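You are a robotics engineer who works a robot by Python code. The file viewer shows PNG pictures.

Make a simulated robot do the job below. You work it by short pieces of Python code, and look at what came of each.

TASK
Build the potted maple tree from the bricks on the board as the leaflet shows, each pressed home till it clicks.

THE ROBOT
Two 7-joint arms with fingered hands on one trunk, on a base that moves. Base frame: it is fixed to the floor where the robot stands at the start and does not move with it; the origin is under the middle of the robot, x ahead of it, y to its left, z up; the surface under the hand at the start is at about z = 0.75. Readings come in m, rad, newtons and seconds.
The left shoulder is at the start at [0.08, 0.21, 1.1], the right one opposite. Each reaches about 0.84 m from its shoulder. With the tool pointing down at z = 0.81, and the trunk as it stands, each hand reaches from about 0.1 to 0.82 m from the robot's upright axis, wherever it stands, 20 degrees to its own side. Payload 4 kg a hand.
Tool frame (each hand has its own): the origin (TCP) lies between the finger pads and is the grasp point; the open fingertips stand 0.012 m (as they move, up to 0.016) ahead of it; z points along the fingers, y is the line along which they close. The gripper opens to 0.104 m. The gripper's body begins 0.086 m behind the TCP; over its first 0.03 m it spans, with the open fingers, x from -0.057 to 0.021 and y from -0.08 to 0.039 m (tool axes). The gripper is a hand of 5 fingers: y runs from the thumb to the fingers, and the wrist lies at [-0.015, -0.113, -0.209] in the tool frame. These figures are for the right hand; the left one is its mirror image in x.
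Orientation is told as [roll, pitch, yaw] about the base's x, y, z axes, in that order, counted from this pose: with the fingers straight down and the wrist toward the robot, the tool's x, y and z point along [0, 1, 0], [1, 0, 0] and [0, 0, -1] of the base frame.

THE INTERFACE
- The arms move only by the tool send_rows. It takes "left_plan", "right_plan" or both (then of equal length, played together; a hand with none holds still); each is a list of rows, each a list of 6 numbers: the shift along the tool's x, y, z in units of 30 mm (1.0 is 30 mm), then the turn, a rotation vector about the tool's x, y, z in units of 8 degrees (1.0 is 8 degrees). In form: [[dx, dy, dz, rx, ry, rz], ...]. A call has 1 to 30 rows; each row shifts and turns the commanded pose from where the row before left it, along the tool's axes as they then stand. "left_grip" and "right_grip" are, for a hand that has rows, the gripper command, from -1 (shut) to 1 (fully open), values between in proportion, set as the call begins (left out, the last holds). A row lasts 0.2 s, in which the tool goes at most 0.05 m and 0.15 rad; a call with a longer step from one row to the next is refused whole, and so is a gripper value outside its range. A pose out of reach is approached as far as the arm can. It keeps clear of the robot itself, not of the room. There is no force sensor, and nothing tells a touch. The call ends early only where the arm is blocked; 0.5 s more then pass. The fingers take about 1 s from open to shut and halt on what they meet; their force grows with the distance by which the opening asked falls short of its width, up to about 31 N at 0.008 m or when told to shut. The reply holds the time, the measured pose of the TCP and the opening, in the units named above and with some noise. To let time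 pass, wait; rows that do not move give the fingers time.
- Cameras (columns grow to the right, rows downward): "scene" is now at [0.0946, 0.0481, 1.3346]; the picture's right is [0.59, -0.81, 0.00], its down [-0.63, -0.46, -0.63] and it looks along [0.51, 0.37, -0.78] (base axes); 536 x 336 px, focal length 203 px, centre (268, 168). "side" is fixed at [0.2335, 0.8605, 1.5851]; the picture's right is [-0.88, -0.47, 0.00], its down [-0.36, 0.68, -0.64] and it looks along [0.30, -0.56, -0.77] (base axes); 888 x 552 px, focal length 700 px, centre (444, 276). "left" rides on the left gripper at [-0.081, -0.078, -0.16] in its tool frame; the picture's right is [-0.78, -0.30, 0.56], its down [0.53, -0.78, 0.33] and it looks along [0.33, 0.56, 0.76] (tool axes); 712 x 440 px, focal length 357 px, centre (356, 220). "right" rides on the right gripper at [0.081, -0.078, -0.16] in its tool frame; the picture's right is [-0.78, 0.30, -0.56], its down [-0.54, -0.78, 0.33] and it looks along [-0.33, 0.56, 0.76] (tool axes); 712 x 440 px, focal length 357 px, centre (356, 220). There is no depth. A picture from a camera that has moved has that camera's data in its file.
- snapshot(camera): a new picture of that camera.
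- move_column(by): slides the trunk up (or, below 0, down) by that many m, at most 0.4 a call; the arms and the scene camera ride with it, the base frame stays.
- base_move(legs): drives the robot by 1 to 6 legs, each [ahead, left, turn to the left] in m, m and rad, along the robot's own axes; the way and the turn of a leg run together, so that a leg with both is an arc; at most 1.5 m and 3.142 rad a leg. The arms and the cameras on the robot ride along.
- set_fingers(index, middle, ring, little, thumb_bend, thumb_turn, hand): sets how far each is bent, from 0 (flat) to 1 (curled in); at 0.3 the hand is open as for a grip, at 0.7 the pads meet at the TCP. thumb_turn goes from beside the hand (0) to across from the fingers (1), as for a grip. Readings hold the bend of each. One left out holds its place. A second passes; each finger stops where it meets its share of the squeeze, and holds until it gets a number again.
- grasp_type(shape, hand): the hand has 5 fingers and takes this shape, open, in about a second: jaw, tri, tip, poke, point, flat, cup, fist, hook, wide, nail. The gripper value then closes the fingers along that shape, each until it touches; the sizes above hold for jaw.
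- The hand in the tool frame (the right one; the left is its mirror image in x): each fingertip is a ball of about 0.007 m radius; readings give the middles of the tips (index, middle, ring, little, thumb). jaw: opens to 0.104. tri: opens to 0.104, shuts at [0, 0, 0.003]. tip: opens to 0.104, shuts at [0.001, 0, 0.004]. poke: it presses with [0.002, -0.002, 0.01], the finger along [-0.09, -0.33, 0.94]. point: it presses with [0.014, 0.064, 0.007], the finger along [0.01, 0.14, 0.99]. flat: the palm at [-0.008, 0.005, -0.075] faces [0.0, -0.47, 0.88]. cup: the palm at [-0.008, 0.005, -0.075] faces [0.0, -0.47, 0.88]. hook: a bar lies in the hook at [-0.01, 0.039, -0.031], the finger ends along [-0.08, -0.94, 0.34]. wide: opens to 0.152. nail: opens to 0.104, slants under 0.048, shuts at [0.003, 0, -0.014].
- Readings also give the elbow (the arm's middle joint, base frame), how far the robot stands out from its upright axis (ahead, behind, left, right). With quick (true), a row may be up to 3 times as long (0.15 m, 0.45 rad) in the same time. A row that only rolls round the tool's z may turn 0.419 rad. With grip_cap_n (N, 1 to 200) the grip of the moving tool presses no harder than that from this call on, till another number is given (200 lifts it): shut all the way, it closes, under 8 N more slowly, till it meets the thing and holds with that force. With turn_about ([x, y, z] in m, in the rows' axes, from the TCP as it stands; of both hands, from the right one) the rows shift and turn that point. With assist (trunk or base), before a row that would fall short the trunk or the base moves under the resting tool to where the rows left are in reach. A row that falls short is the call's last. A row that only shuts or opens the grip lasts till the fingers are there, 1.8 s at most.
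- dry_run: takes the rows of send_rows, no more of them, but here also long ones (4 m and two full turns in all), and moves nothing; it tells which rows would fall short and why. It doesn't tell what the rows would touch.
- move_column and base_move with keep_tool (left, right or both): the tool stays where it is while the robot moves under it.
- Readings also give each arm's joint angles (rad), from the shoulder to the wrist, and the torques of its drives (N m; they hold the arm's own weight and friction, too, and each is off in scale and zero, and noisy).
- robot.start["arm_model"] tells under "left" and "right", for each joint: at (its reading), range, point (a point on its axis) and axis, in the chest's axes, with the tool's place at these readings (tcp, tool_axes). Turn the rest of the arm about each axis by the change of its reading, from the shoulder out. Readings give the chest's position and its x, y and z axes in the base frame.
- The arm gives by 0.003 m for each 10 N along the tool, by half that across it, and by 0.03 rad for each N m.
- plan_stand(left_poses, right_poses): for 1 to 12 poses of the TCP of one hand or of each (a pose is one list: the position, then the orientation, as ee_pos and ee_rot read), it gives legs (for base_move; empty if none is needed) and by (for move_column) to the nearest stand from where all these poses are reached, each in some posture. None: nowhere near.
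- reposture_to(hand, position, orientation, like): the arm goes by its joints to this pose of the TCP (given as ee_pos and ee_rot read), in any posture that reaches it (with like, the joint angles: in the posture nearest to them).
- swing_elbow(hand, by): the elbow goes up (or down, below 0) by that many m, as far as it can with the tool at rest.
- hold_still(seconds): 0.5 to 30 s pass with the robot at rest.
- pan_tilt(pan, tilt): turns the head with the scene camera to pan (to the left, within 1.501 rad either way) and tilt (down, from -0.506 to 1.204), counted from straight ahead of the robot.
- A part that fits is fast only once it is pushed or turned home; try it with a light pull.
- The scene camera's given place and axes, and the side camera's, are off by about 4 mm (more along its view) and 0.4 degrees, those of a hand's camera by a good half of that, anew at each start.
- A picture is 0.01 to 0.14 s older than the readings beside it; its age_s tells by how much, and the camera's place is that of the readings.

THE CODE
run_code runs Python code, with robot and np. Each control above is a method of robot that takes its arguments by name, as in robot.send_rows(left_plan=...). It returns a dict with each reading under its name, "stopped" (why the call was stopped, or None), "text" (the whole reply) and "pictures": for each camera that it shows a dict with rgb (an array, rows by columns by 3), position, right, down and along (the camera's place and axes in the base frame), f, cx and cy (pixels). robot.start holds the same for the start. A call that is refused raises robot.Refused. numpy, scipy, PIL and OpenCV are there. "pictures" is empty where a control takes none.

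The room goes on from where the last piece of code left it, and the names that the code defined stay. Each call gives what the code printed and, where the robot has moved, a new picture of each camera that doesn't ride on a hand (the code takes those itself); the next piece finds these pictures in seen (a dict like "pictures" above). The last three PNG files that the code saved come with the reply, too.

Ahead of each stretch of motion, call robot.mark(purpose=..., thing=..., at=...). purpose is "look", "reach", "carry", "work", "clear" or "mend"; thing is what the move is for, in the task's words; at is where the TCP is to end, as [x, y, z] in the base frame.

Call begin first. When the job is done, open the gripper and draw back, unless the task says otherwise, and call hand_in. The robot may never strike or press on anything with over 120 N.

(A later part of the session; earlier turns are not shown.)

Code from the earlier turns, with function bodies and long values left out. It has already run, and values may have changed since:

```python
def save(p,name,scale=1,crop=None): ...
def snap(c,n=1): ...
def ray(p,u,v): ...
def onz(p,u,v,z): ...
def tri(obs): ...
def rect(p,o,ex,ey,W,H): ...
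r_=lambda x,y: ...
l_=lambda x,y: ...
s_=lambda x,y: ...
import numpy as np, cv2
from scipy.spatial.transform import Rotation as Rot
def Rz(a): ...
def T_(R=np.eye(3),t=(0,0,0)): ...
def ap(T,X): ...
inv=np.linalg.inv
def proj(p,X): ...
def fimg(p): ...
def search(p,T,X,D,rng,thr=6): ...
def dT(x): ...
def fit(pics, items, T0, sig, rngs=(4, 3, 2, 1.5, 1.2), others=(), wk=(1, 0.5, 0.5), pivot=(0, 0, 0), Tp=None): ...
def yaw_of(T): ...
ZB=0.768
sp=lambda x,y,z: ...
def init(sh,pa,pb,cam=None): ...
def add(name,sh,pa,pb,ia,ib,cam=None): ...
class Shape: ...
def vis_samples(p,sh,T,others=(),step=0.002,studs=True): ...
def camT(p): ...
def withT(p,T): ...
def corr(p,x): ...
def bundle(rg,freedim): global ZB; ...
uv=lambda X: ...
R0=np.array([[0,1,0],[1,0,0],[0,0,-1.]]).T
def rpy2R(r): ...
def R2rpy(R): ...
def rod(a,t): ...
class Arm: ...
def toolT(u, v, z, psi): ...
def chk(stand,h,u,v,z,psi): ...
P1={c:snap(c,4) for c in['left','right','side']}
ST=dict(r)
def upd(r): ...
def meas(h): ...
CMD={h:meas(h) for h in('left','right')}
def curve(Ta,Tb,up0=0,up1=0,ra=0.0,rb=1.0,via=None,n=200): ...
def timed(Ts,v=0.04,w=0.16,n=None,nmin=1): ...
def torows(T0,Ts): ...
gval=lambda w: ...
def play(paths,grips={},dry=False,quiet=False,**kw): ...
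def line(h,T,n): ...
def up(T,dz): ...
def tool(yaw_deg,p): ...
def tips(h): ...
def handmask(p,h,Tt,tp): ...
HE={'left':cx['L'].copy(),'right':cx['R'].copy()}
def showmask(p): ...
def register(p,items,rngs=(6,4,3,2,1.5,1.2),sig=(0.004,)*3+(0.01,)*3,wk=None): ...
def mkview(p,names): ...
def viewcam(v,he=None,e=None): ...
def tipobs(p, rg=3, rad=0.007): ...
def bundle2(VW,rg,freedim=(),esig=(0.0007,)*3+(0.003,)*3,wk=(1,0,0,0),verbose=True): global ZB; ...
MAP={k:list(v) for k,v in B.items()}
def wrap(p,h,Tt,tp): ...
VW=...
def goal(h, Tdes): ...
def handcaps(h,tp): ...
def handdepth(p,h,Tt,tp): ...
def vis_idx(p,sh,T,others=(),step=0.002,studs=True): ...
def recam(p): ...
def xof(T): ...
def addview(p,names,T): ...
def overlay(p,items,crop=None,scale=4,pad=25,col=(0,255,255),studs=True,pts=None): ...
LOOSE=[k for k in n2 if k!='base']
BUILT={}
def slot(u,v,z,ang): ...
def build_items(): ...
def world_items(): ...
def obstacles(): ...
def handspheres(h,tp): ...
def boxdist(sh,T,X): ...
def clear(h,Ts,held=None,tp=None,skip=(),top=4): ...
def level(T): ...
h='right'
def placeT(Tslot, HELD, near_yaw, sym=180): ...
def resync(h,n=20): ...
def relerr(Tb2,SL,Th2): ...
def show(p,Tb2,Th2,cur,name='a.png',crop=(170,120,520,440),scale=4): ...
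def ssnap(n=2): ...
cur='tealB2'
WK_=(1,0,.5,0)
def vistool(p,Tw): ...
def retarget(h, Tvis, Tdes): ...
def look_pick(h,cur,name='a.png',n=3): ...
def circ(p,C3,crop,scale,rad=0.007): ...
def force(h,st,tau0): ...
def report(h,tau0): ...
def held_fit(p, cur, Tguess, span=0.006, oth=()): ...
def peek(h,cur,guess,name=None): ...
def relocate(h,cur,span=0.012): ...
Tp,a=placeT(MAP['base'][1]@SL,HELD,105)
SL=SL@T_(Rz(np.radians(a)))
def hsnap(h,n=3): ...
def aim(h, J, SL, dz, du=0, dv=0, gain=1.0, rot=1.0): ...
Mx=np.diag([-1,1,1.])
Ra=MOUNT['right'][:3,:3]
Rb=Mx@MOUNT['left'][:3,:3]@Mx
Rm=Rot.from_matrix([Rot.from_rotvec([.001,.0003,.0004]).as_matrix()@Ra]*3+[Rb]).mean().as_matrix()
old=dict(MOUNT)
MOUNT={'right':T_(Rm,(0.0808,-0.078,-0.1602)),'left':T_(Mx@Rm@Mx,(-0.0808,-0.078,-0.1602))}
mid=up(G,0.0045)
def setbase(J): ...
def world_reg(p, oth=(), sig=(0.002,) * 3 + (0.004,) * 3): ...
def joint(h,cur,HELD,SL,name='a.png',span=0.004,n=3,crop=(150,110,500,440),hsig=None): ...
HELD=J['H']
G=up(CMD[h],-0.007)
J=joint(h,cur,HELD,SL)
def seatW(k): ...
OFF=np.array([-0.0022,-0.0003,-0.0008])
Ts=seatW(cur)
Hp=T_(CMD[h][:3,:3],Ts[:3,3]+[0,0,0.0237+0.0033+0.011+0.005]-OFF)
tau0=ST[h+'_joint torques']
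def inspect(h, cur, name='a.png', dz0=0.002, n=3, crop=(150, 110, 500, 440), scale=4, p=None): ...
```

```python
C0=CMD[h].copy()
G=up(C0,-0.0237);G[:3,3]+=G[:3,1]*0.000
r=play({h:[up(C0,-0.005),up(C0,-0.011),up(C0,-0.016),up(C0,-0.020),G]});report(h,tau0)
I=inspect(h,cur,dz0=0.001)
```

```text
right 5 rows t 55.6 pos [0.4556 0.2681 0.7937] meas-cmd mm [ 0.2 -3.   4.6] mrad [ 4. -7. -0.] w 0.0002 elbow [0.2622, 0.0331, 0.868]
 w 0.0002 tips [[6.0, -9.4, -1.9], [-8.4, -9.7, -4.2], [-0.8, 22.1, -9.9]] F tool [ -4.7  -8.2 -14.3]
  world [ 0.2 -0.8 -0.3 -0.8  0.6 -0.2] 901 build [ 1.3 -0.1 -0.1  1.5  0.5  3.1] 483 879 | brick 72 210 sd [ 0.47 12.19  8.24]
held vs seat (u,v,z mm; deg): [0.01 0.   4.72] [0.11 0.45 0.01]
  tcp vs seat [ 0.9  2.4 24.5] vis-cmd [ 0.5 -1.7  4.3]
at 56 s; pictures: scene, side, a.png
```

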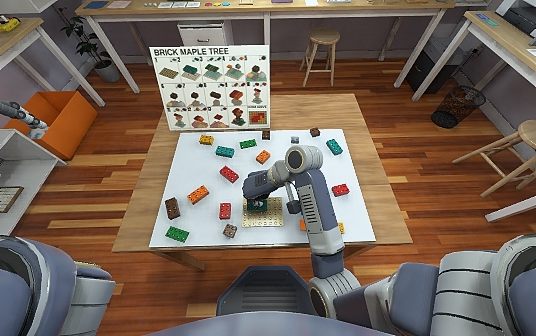

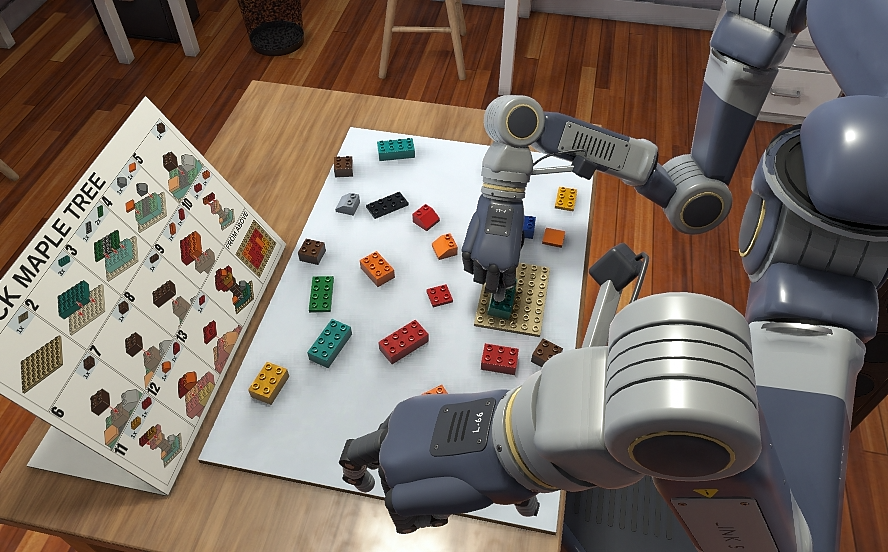

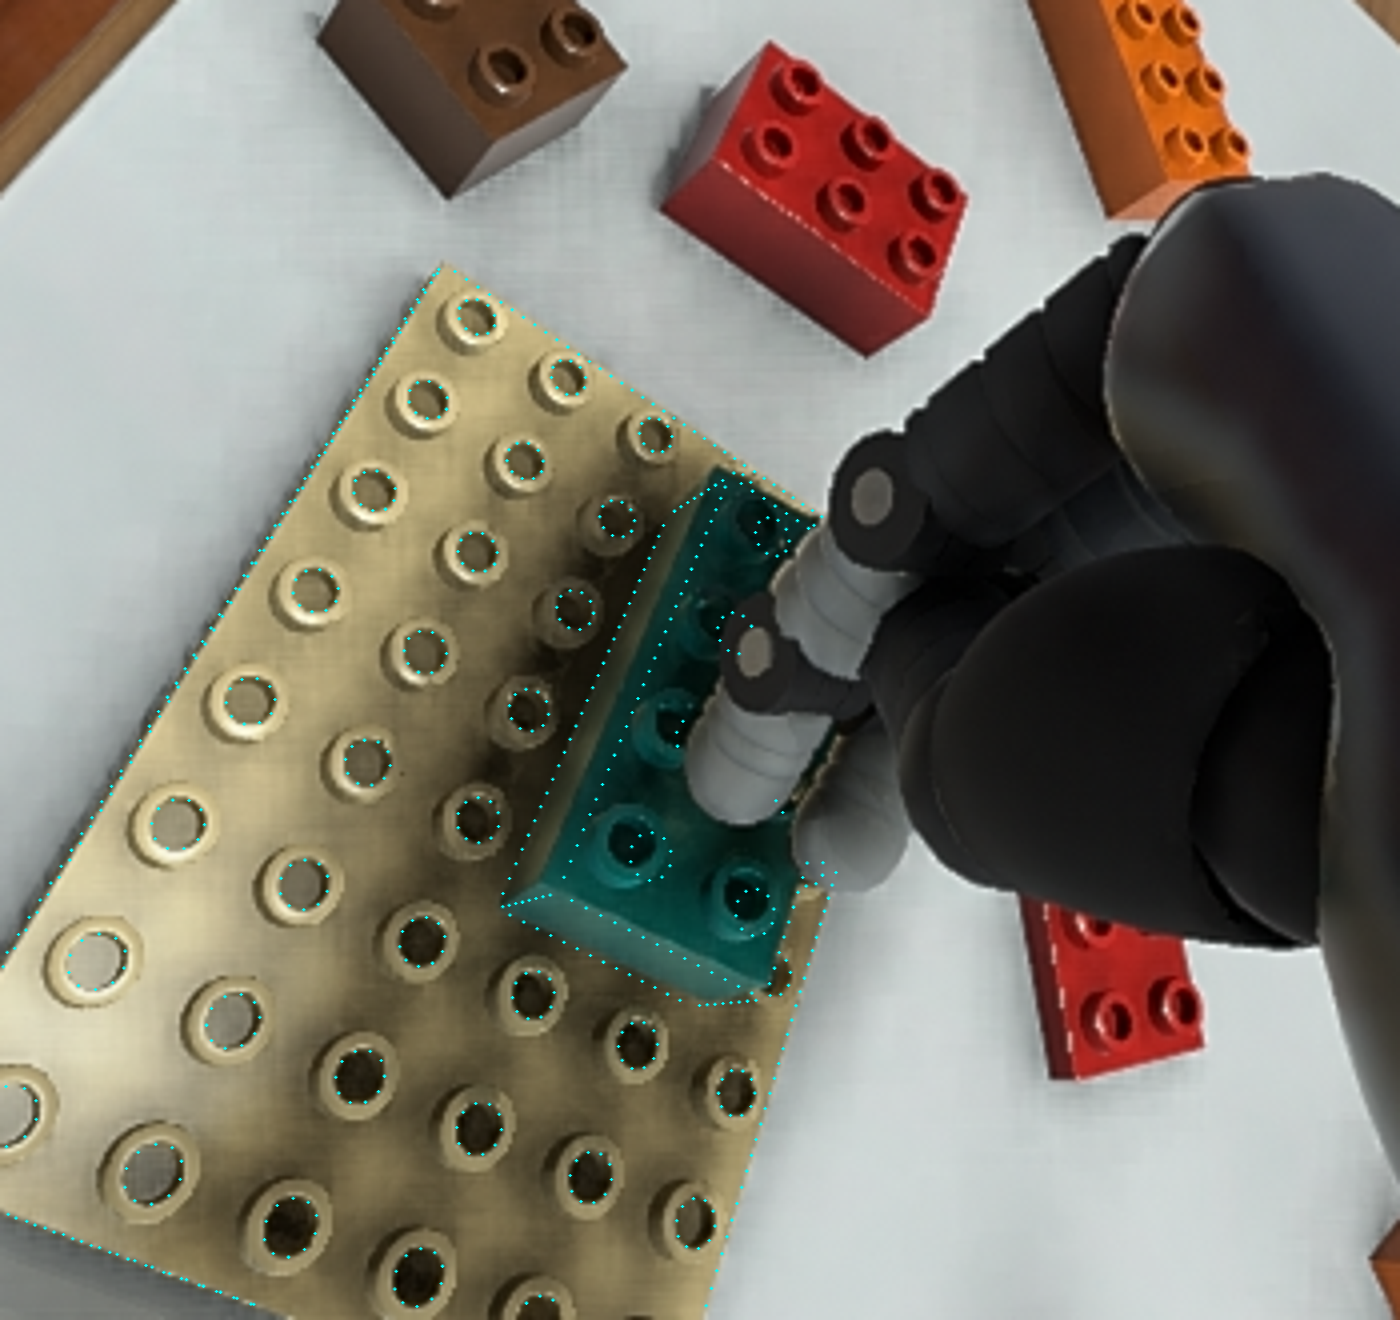

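```python
p=I['p'];sh=MAP[cur][0];best=None
pq=dict(p);m=np.full(p['rgb'].shape[:2],9.,np.float32)
cv2.fillPoly(m,[np.array([[318,300],[330,255],[345,250],[358,222],[430,165],[712,300],[712,440],[400,340],[348,335],[345,318],[325,318]])],0.01);pq['hd']=m
for ro in np.radians(np.arange(-24,25,3)):
    for sg in(-1,1):
        for dz in(0,0.002,0.004):
          for dy in(-0.002,0,0.002):
            Pv=T_(t=(0,sg*0.016,0));T=I['Tb']@up(BUILT[cur],dz)@T_(t=(0,dy,0))@Pv@dT(np.r_[0,0,0,ro,0,0])@inv(Pv)
            X,D,K=vis_samples(pq,sh,T);mm=(K==0)|(K==2);q,nn,w=search(pq,T,X[mm],D[mm],2.0)
            rr=((proj(pq,ap(T,X[mm]))-q)*nn).sum(1);sc=(w*np.exp(-rr**2/2)).mean()
            if best is None or sc>best[0]:best=(sc,T,ro,sg,dz,dy)
print(best[2:],best[0])
Th,i3=fit([pq],[(sh,np.eye(4))],best[1],(.002,.002,.002,.1,.1,.05),(3,2,1.5,1.2,1.2),wk=WK_);print(i3['good'],i3['n'],i3['sd']*1000);relerr(I['Tb'],BUILT[cur],Th)
print(ap(inv(I['Tb']@T_(t=BUILT[cur][:3,3]))@Th,[[x,y,0] for x in(-.032,.032) for y in(-.016,.016)])*1000)
save(overlay(pq,[(sh,Th)],(250,200,420,380),7),'a.png');s=ssnap(4);save(s,'b.png',10,(455,250,555,345));print(ST['right_bend'])
```

```text
(np.float64(0.15707963267948966), -1, 0, 0) 0.5579508942501118
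152 206 [0.3178 0.2056 0.6655 9.9342 9.2825 4.2374]
held vs seat (u,v,z mm; deg): [ 0.05 -0.32  2.95] [ 8.51 -0.39 -0.04]
[[-31.954  -16.108    0.3603]
 [-31.9489  15.5395   5.0968]
 [ 32.0445 -16.1835   0.7959]
 [ 32.0496  15.464    5.5323]]
[0.75, 0.76, 1.0, 1.0, 0.77, 1.0]
at 56 s; pictures: a.png, b.png
```

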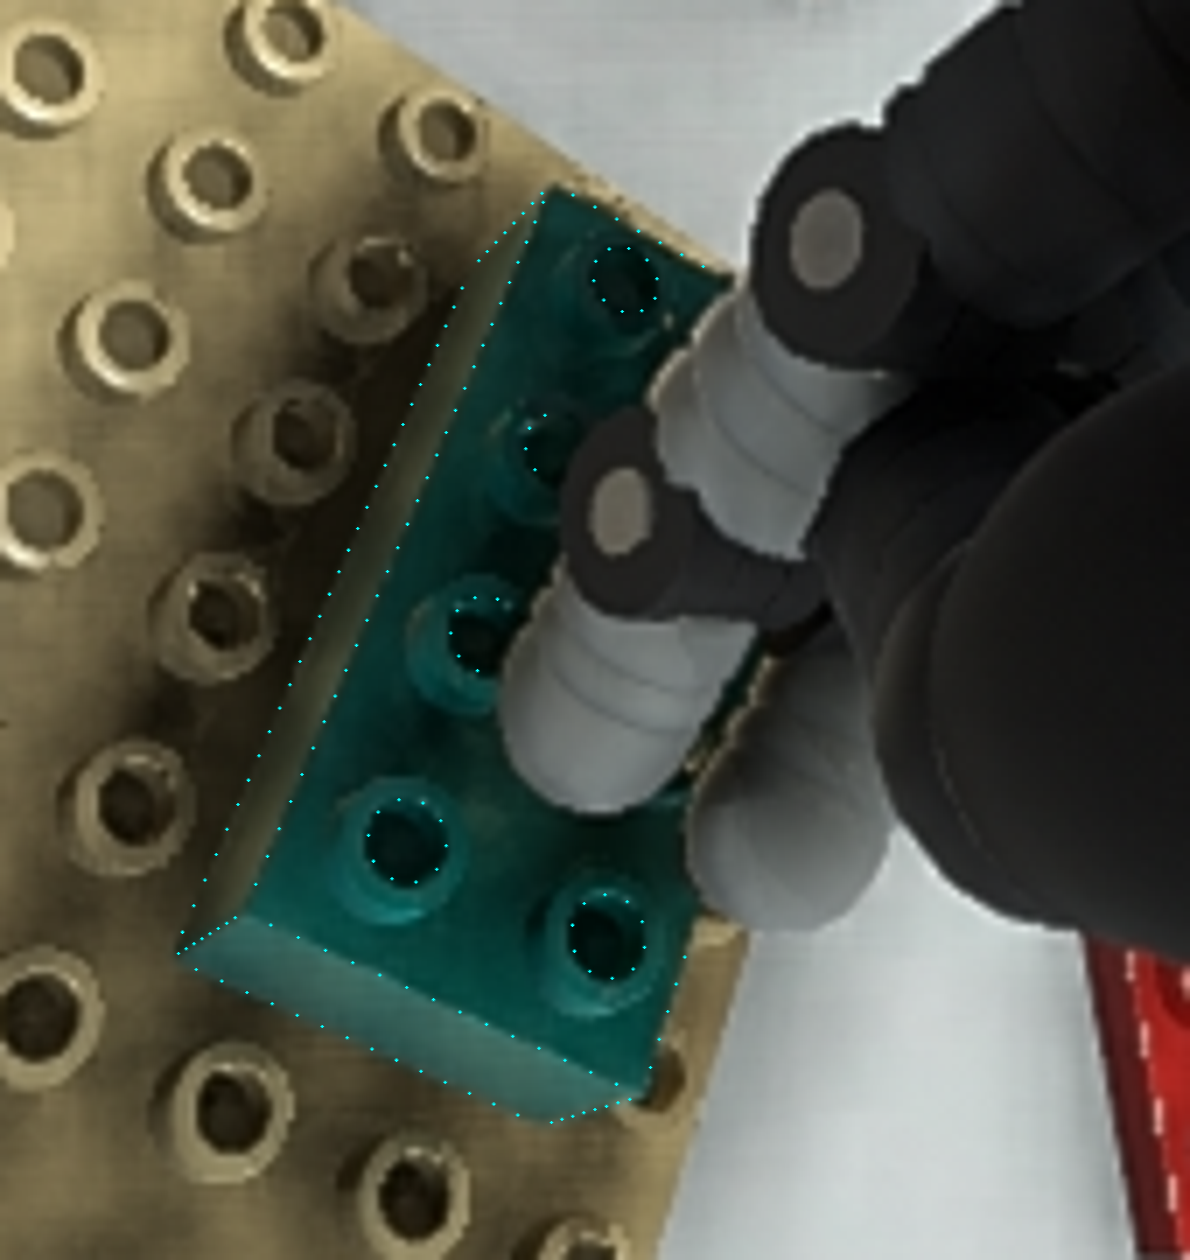

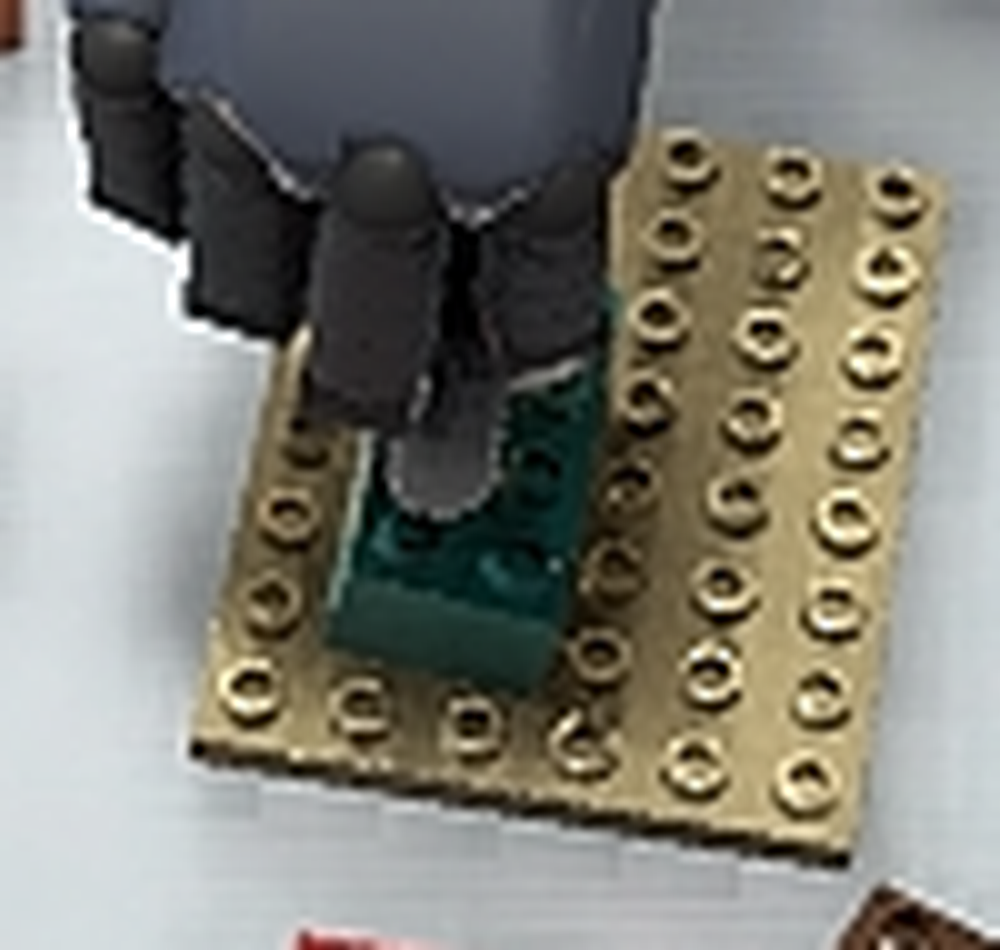

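```python
v=VW[4];pr=viewcam(v);Tt=v['p']['tool']@dT(v['e']);ps=withT(P1['side'],camT(P1['side'])@dT(HE['side']))
X,e=tri([(pr,311.5,390),(ps,473.8,135)]);print('IP',ap(inv(Tt),X)*1000,e)
def onplane(p,u,v,Tt,x=0):
    o_=ap(inv(Tt),p['position']);d=Tt[:3,:3].T@ray(p,u,v);return o_+d*(x-o_[0])/d[0]
for nm,q in(('tip',(1195,865)),('crease',(1050,450)),('base',(925,150)),('idxPIP',(243,540)),('idxDIP',(190,700)),('idxMCP',(355,190))):
    print(nm,onplane(ps,360+q[0]/10,60+q[1]/10,Tt,0.019 if nm in('idxPIP','idxDIP') else 0.009 if nm=='idxMCP' else 0)*1000)
robot.mark(purpose='mend',thing='first teal brick',at=C0[:3,3].tolist())
r=play({h:line(h,up(C0,0.004),4)});report(h,tau0);print(ST[h+'_bend'])
p=hsnap(h);save(p,'a.png',4,(150,110,500,440))
```

```text
IP [ 11.3673 -53.6862 -23.2531] [array([-0.1,  0.5]), array([-0.1, -0. ])]
tip [  0.     -58.8942   1.3137]
crease [  0.     -40.9725 -52.6316]
base [  0.     -26.94   -88.0944]
idxPIP [ 19.      44.5109 -40.3314]
idxDIP [ 19.      52.2959 -17.052 ]
idxMCP [  9.      32.3659 -80.1289]
right 4 rows t 57.1 pos [0.454  0.2692 0.8165] meas-cmd mm [-1.4 -1.9 -0.3] mrad [ 3. -1.  3.] w 0.0002 elbow [0.2646, 0.05, 0.8746]
 w 0.0002 tips [[5.2, -9.3, -0.5], [-10.0, -12.1, -4.9], [-0.2, 24.7, -11.6]] F tool [-0.2 -0.1 -0.5]
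[0.75, 0.77, 1.0, 1.0, 0.83, 1.0]
at 57 s; pictures: scene, side, a.png
```

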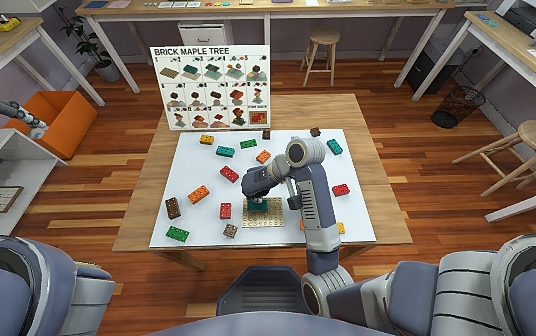

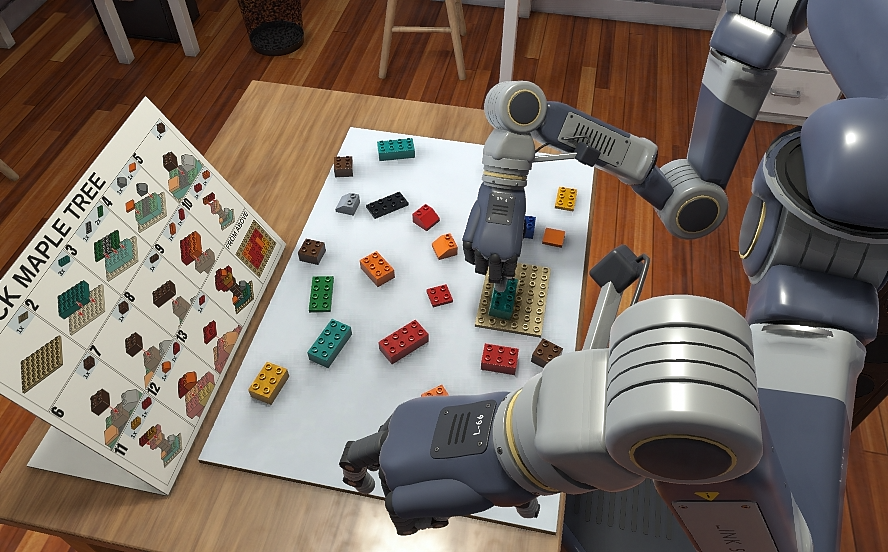

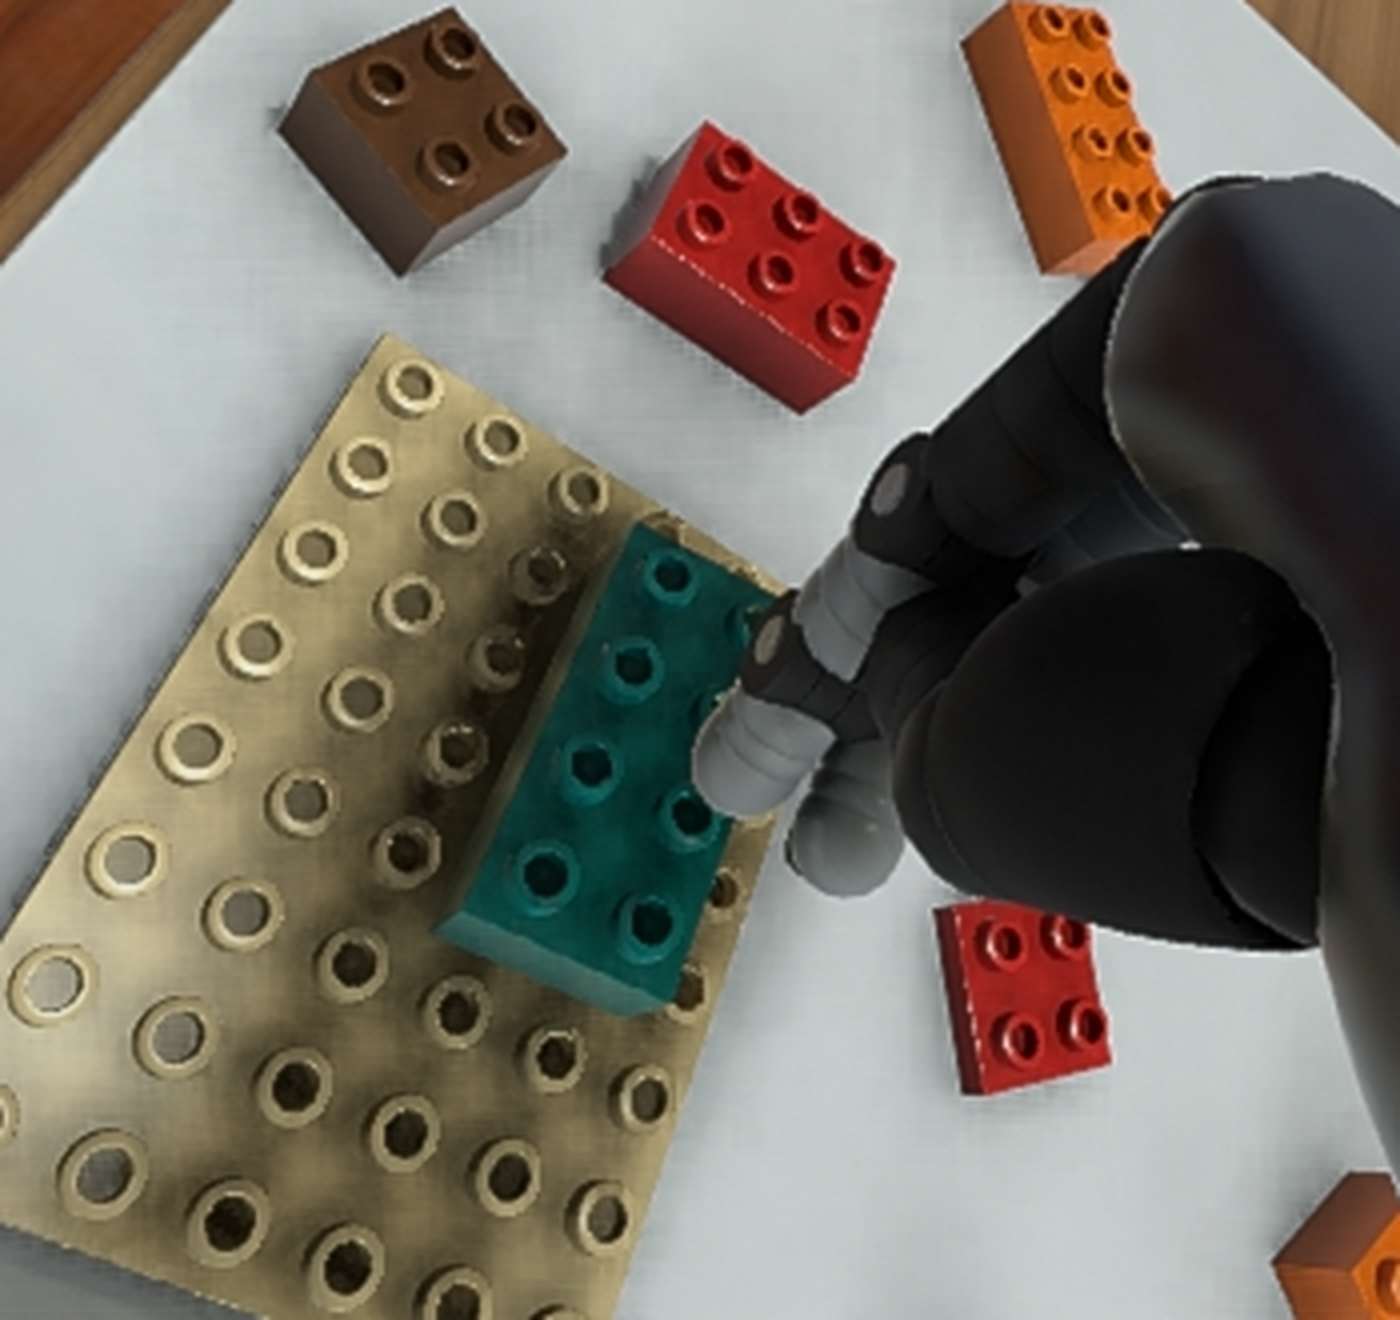

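```python
setbase(I)
THUMB=np.array([0,-0.059,0.002]);TILT=17
def thumbT(yaw,pt,tilt=None):
    R=Rz(np.radians(yaw))@R0@Rot.from_euler('x',-(TILT if tilt is None else tilt),degrees=True).as_matrix();return T_(R,np.array(pt)-R@THUMB)
Ts=seatW(cur);yw=yaw_of(MAP['base'][1])+180
Hp=thumbT(yw,Ts[:3,3]+[0,0,0.0192+0.003+0.007+0.012]-OFF)
pa=timed(curve(CMD[h],Hp,0.012,0.008,0.15,1.0),n=6);pa=[up(CMD[h],0.003)]+pa
tpo=np.array(P1['right'].get('tips',VW[4]['p']['tips']))
print(clear(h,pa[2:],tp=tpo));d=play({h:pa},dry=True)
robot.mark(purpose='work',thing='first teal brick',at=up(Hp,-0.015)[:3,3].tolist())
r=play({h:pa},{h:1.0});tau0=ST[h+'_joint torques'];report(h,tau0);print(ST[h+'_bend'])
def look_build(h,name='a.png',crop=(150,160,500,440),scale=4,skip=(),n=3):
    p=hsnap(h,n);Tb=MAP['base'][1];Tw,inf=world_reg(p)
    rest=[(MAP['base'][0],np.eye(4))]+[(MAP[k][0],T) for k,T in BUILT.items() if k not in skip]
    Tb2,i2=fit([p],rest,Tw@Tb,(.003,.003,.0006,.003,.003,.03),(6,4,3,2,1.5,1.2),others=[(MAP[k][0],Tw@Tb@BUILT[k]) for k in skip],wk=WK_)
    print('  world',np.round(inf['x']*1000,1),inf['good'],'build',np.round(i2['x']*1000,1),i2['good'],i2['n'])
    if h=='left':crop=(712-crop[2],crop[1],712-crop[0],crop[3])
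    if name:save(overlay(p,[(s,Tb2@t) for s,t in build_items()],crop,scale),name)
    return dict(p=p,Tw=Tw,Tb=Tb2,Tv=vistool(p,Tw))
def thumb_at(I,k):
    x=ap(inv(I['Tb']@T_(t=BUILT[k][:3,3])),ap(I['p']['tool'],I['p']['tips'][4]));print('  thumb vs seat',np.round(x*1000,1));return x
I=look_build(h,skip=[cur],crop=(120,160,470,440));x=thumb_at(I,cur)
```

```text
[(11.0, 'tealB2', 4.0), (30.0, 'base', 4.0), (36.7, 'red23N', 0.0), (59.9, 'brownN', 0.0)]
7 rows every row is in reach
right fingertips at the last pose, as now bent (base frame): [[0.436, 0.313, 0.829], [0.451, 0.312, 0.831], [0.469, 0.306, 0.891], [0.481, 0.307, 0.894], [0.433, 0.341, 0.848]]
right 7 rows t 59.0 pos [0.437  0.3208 0.8293] meas-cmd mm [-2.9 -2.7 -0.9] mrad [-4.  1. -3.] w 0.1027 elbow [0.2547, 0.0408, 0.8703]
 w 0.1027 tips [[8.7, 55.3, 3.9], [-8.5, 59.1, 4.2], [0.0, -58.9, 1.8]] F tool [0. 0. 0.]
[0.32, 0.3, 0.95, 0.96, 0.3, 0.97]
  world [ 0.4 -1.   0.7  1.6 -0.8 -1. ] 848 build [-0.6 -1.4  0.1  0.8  0.9  3.8] 196 392
  thumb vs seat [-0.6  1.4 42.7]
at 59 s; pictures: scene, side, a.png
```

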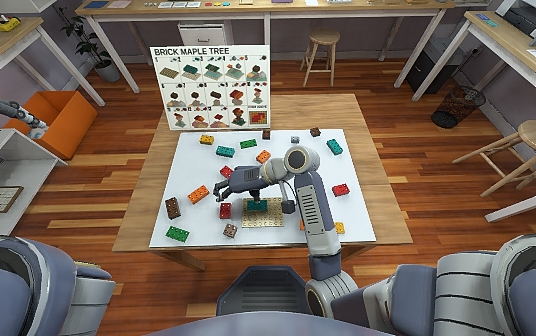

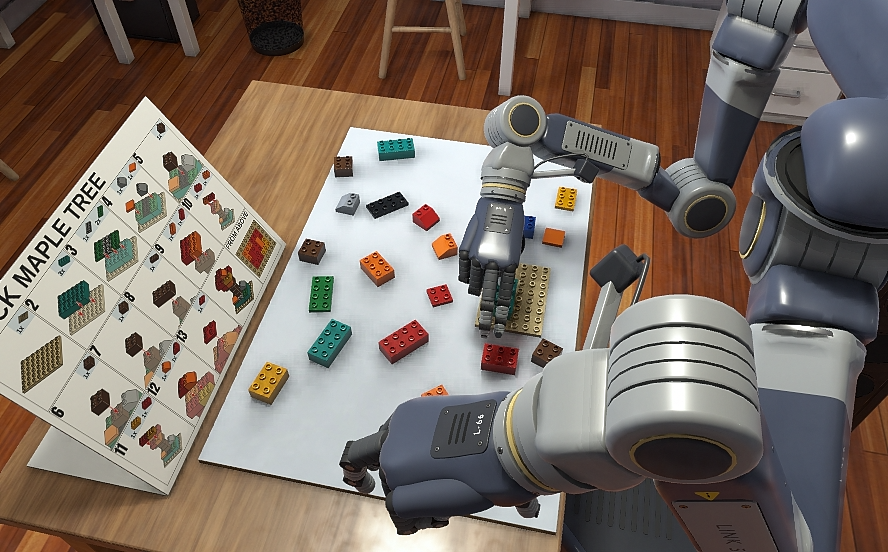

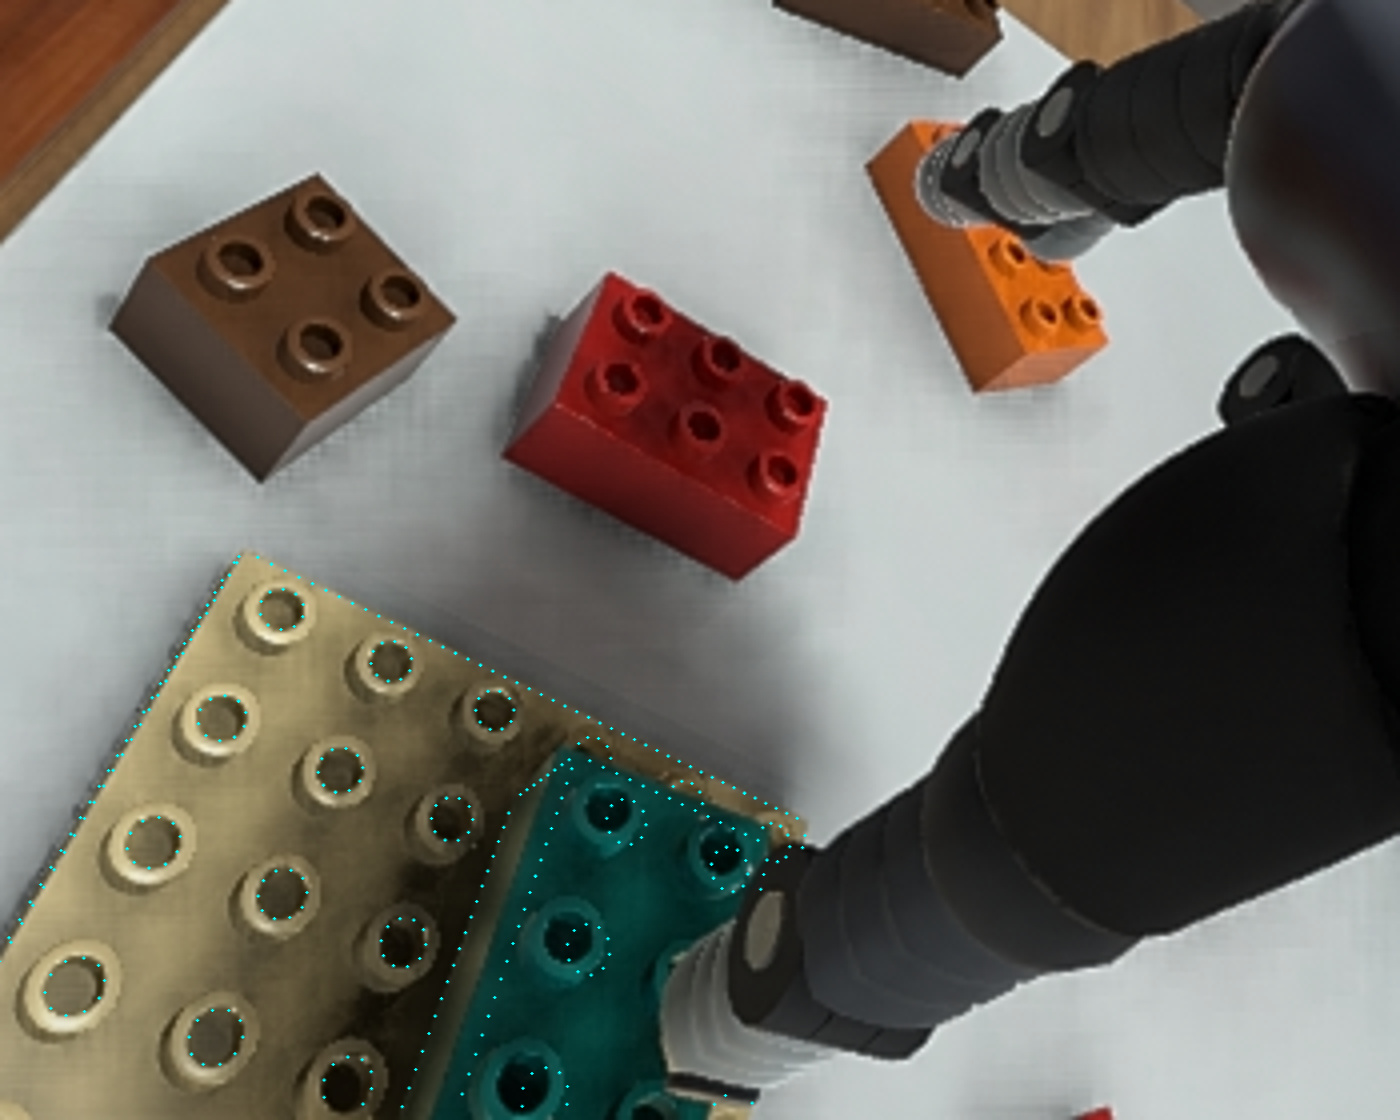

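```python
setbase(I)
def wforce(h,tau0):
    F=force(h,ST,tau0)[0];Fw=meas(h)[:3,:3]@F;return MAP['base'][1][:3,:3].T@Fw
C0=CMD[h].copy()
r=play({h:[up(C0,d) for d in(-0.006,-0.012,-0.017,-0.021,-0.025)]});report(h,tau0);print('  F uvz',wforce(h,tau0))
I=inspect(h,cur,dz0=0.001,crop=(120,240,420,440));x=thumb_at(I,cur)
```

```text
right 5 rows t 60.5 pos [0.4385 0.3219 0.8112] meas-cmd mm [-1.4 -1.6  6. ] mrad [-18. -10.  -4.] w 0.1014 elbow [0.2534, 0.0298, 0.8696]
 w 0.1014 tips [[9.4, 57.8, 3.0], [-8.5, 59.1, 4.2], [0.0, -58.9, 1.8]] F tool [  1.4   1.5 -13.4]
  F uvz [ 2.1965 -1.4726 13.2871]
  world [ 0.6 -1.6  0.4  0.3 -0.7 -0.4] 826 build [ 0.  -0.   0.1  0.9  0.9  0.3] 208 405 | brick 96 151 sd [0.34 8.43 8.55]
held vs seat (u,v,z mm; deg): [-0.01 -0.01  0.34] [-0.18  0.14  0.03]
  tcp vs seat [-55.5   1.7  43.1] vis-cmd [-2.3 -0.1  7.1]
  thumb vs seat [ 0.7  1.3 25.4]
at 60 s; pictures: scene, side, a.png
```

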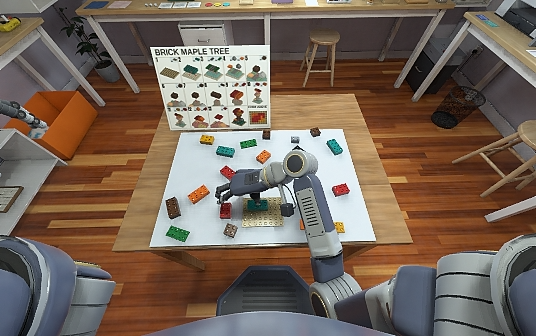

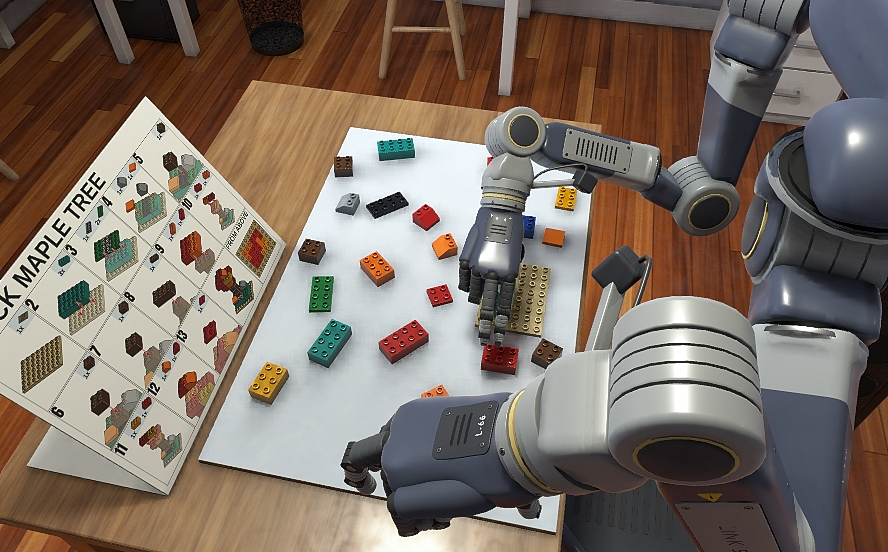

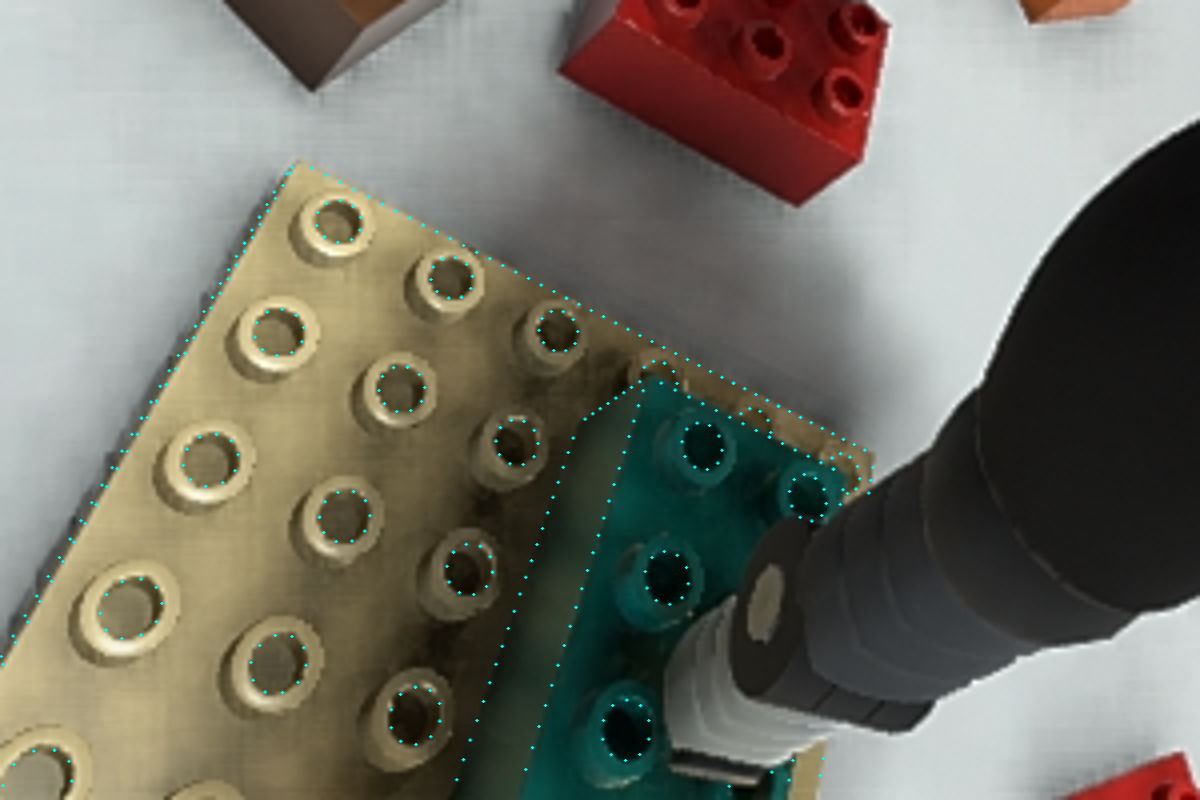

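```python
r=play({h:[up(C0,d) for d in(-0.029,-0.032)]});report(h,tau0);print('  F uvz',wforce(h,tau0))
I=inspect(h,cur,dz0=0.0,crop=(120,240,420,440));x=thumb_at(I,cur)
```

```text
right 2 rows t 61.3 pos [0.4363 0.3227 0.8073] meas-cmd mm [-3.6 -0.8  9.1] mrad [-24. -11.  -8.] w 0.1 elbow [0.2526, 0.0254, 0.8672]
 w 0.1 tips [[8.8, 58.2, 4.0], [-9.2, 60.1, 4.0], [-0.2, -58.1, 1.8]] F tool [  1.6   3.9 -15.9]
  F uvz [ 0.5316 -1.67   16.3827]
  world [ 0.  -1.2  0.2  0.4  1.9 -0.1] 798 build [ 0.1 -0.   0.1  0.7  0.8 -0.9] 206 398 | brick 83 146 sd [0.35 8.68 9.02]
held vs seat (u,v,z mm; deg): [-0.01 -0.03  0.32] [0.22 0.14 0.03]
  tcp vs seat [-57.3   0.6  38.7] vis-cmd [-3.8  1.3  9.7]
  thumb vs seat [-1.8  0.4 21.6]
at 61 s; pictures: scene, side, a.png
```

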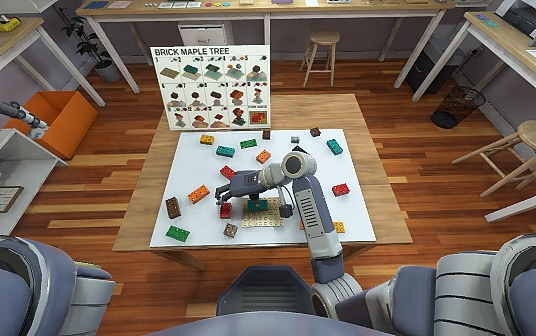

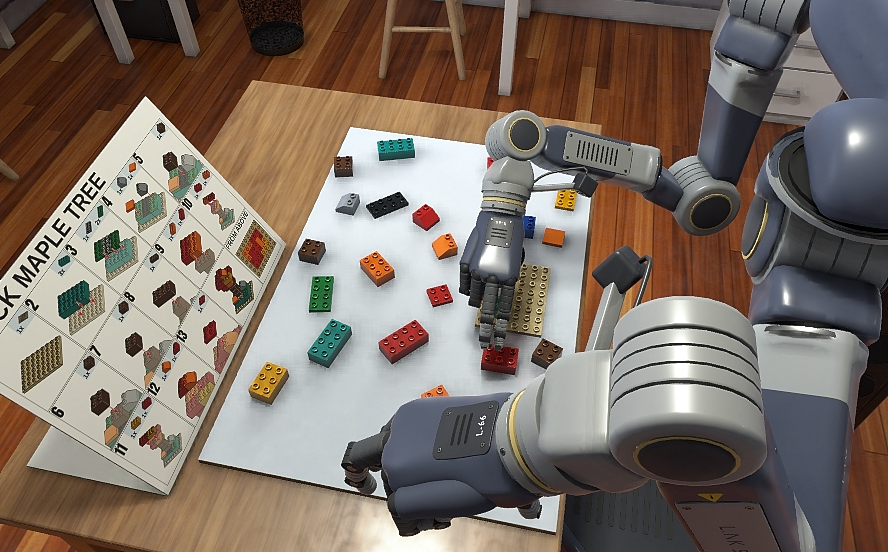

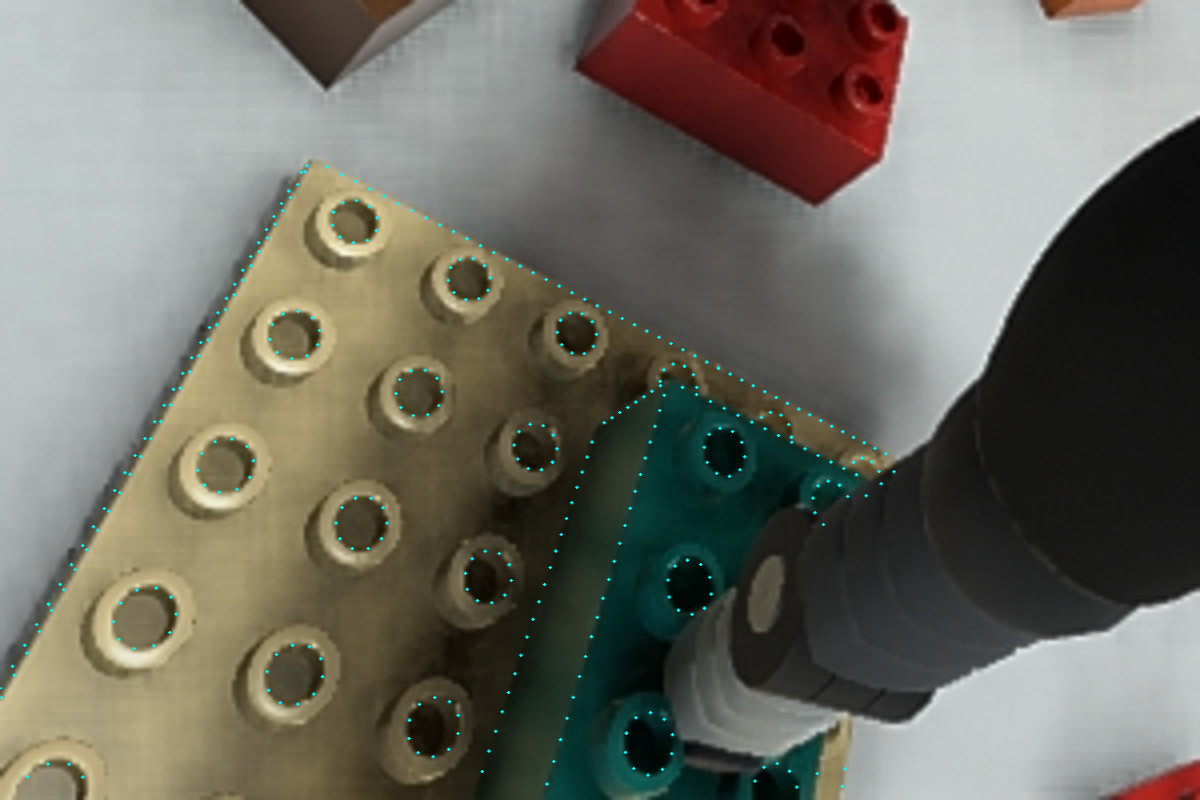

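```python
setbase(I)
OFFS={'right':OFF.copy(),'left':np.array([0.,0,0])}
def hoverT(h,k,yaw,dz=0.040,off=(0,0,0)):
    T=MAP[k][1];return tool(yaw,ap(T,off)+[0,0,dz]-OFFS[h])
def nearyaw(k,base,want,sym=180):
    y=yaw_of(MAP[k][1])+base;return y+sym*np.round((want-y)/sym)
def leave(h,dz=0.03,n=2):
    return [up(CMD[h],dz*(i+1)/n) for i in range(n)]
def travel(h,Tg,T0=None,up0=0.04,up1=0.04,ra=0.05,rb=0.9,via=None,n=None,v=0.04):
    return timed(curve(CMD[h] if T0 is None else T0,Tg,up0,up1,ra,rb,via),n=n,v=v)
lv=leave('right',0.034,2)
pr=lv+travel('right',hoverT('right','tealA2',nearyaw('tealA2',0,30),0.042),lv[-1],0.04,0.05)
Tl=hoverT('left','tealC',nearyaw('tealC',0,-88),0.044)
pl=travel('left',Tl,None,0,0.10,0,0.9)
print(len(pr),len(pl),clear('right',pr),clear('left',pl));d=play({'right':pr,'left':pl},dry=True)
if 'every row' in d['text']:
    robot.mark(purpose='reach',thing='second teal brick',at=[*MAP['tealC'][1][:2,3].tolist(),0.775])
    r=play({'right':pr,'left':pl},{'left':gval(0.078)})
    h='left';cur='tealC';p,Tv,Tk,i2=look_pick(h,cur,'a.png')
    pr_,Tvr,Tkr,_=look_pick('right','tealA2','b.png')
    s=ssnap(3);save(overlay(s,[(s_,MAP['base'][1]@t) for s_,t in build_items()],(455,245,565,345),9),'c.png')
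```

```text
19 21 [(-3.1, 'tealB2', 0.0), (16.0, 'base', 0.0), (18.1, 'brownR', 18.0), (23.1, 'tealA2', 18.0)] [(24.3, 'yelF', 20.0), (24.7, 'tealC', 20.0), (31.4, 'greenF', 20.0), (57.9, 'red24', 20.0)]
21 rows every row is in reach
left fingertips at the last pose, as now bent (base frame): [[0.624, 0.392, 0.804], [0.642, 0.392, 0.803], [0.656, 0.458, 0.862], [0.667, 0.459, 0.869], [0.629, 0.51, 0.805]]
right fingertips at the last pose, as now bent (base frame): [[0.802, 0.094, 0.803], [0.814, 0.08, 0.802], [0.77, 0.027, 0.86], [0.776, 0.018, 0.867], [0.714, 0.017, 0.803]]
right 21 rows t 66.6 pos [0.7601 0.0514 0.8043] meas-cmd mm [-1.9 -1.5 -1.1] mrad [ 2. -2.  2.] w 0.0961 elbow [0.4089, 0.0755, 0.9309]
left 21 rows t 66.6 pos [0.6301 0.4494 0.8086] meas-cmd mm [-1.7 -1.6  2. ] mrad [1. 2. 4.] w 0.0793 elbow [0.3375, 0.5486, 1.0204]
world [-0.07 -1.7  -0.26  1.88  0.78  0.98] 1508 2299 0.28
brick [ 0.02  0.06 -0.01 -0.09  0.1  -1.17] 202 303 0.21 sd [0.14 0.13 0.19 1.97 1.95 4.75]
vis-cmd [-2.7  0.7  1.1] [-1.1  2.2  2.7] brick in tool [ 2.8  0.8 45.1]
world [-0.97  0.43 -0.51  1.92  1.68  0.06] 453 645 0.27
brick [-0.18 -0.18  0.09 -0.02 -0.19 -0.59] 228 316 0.22 sd [0.1  0.1  0.18 1.95 1.93 3.54]
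vis-cmd [-1.1 -1.1  0.6] [-0.5 -0.8  2.3] brick in tool [ 1.2 -0.6 43.3]
at 76 s; pictures: scene, side, a.png, b.png, c.png
```

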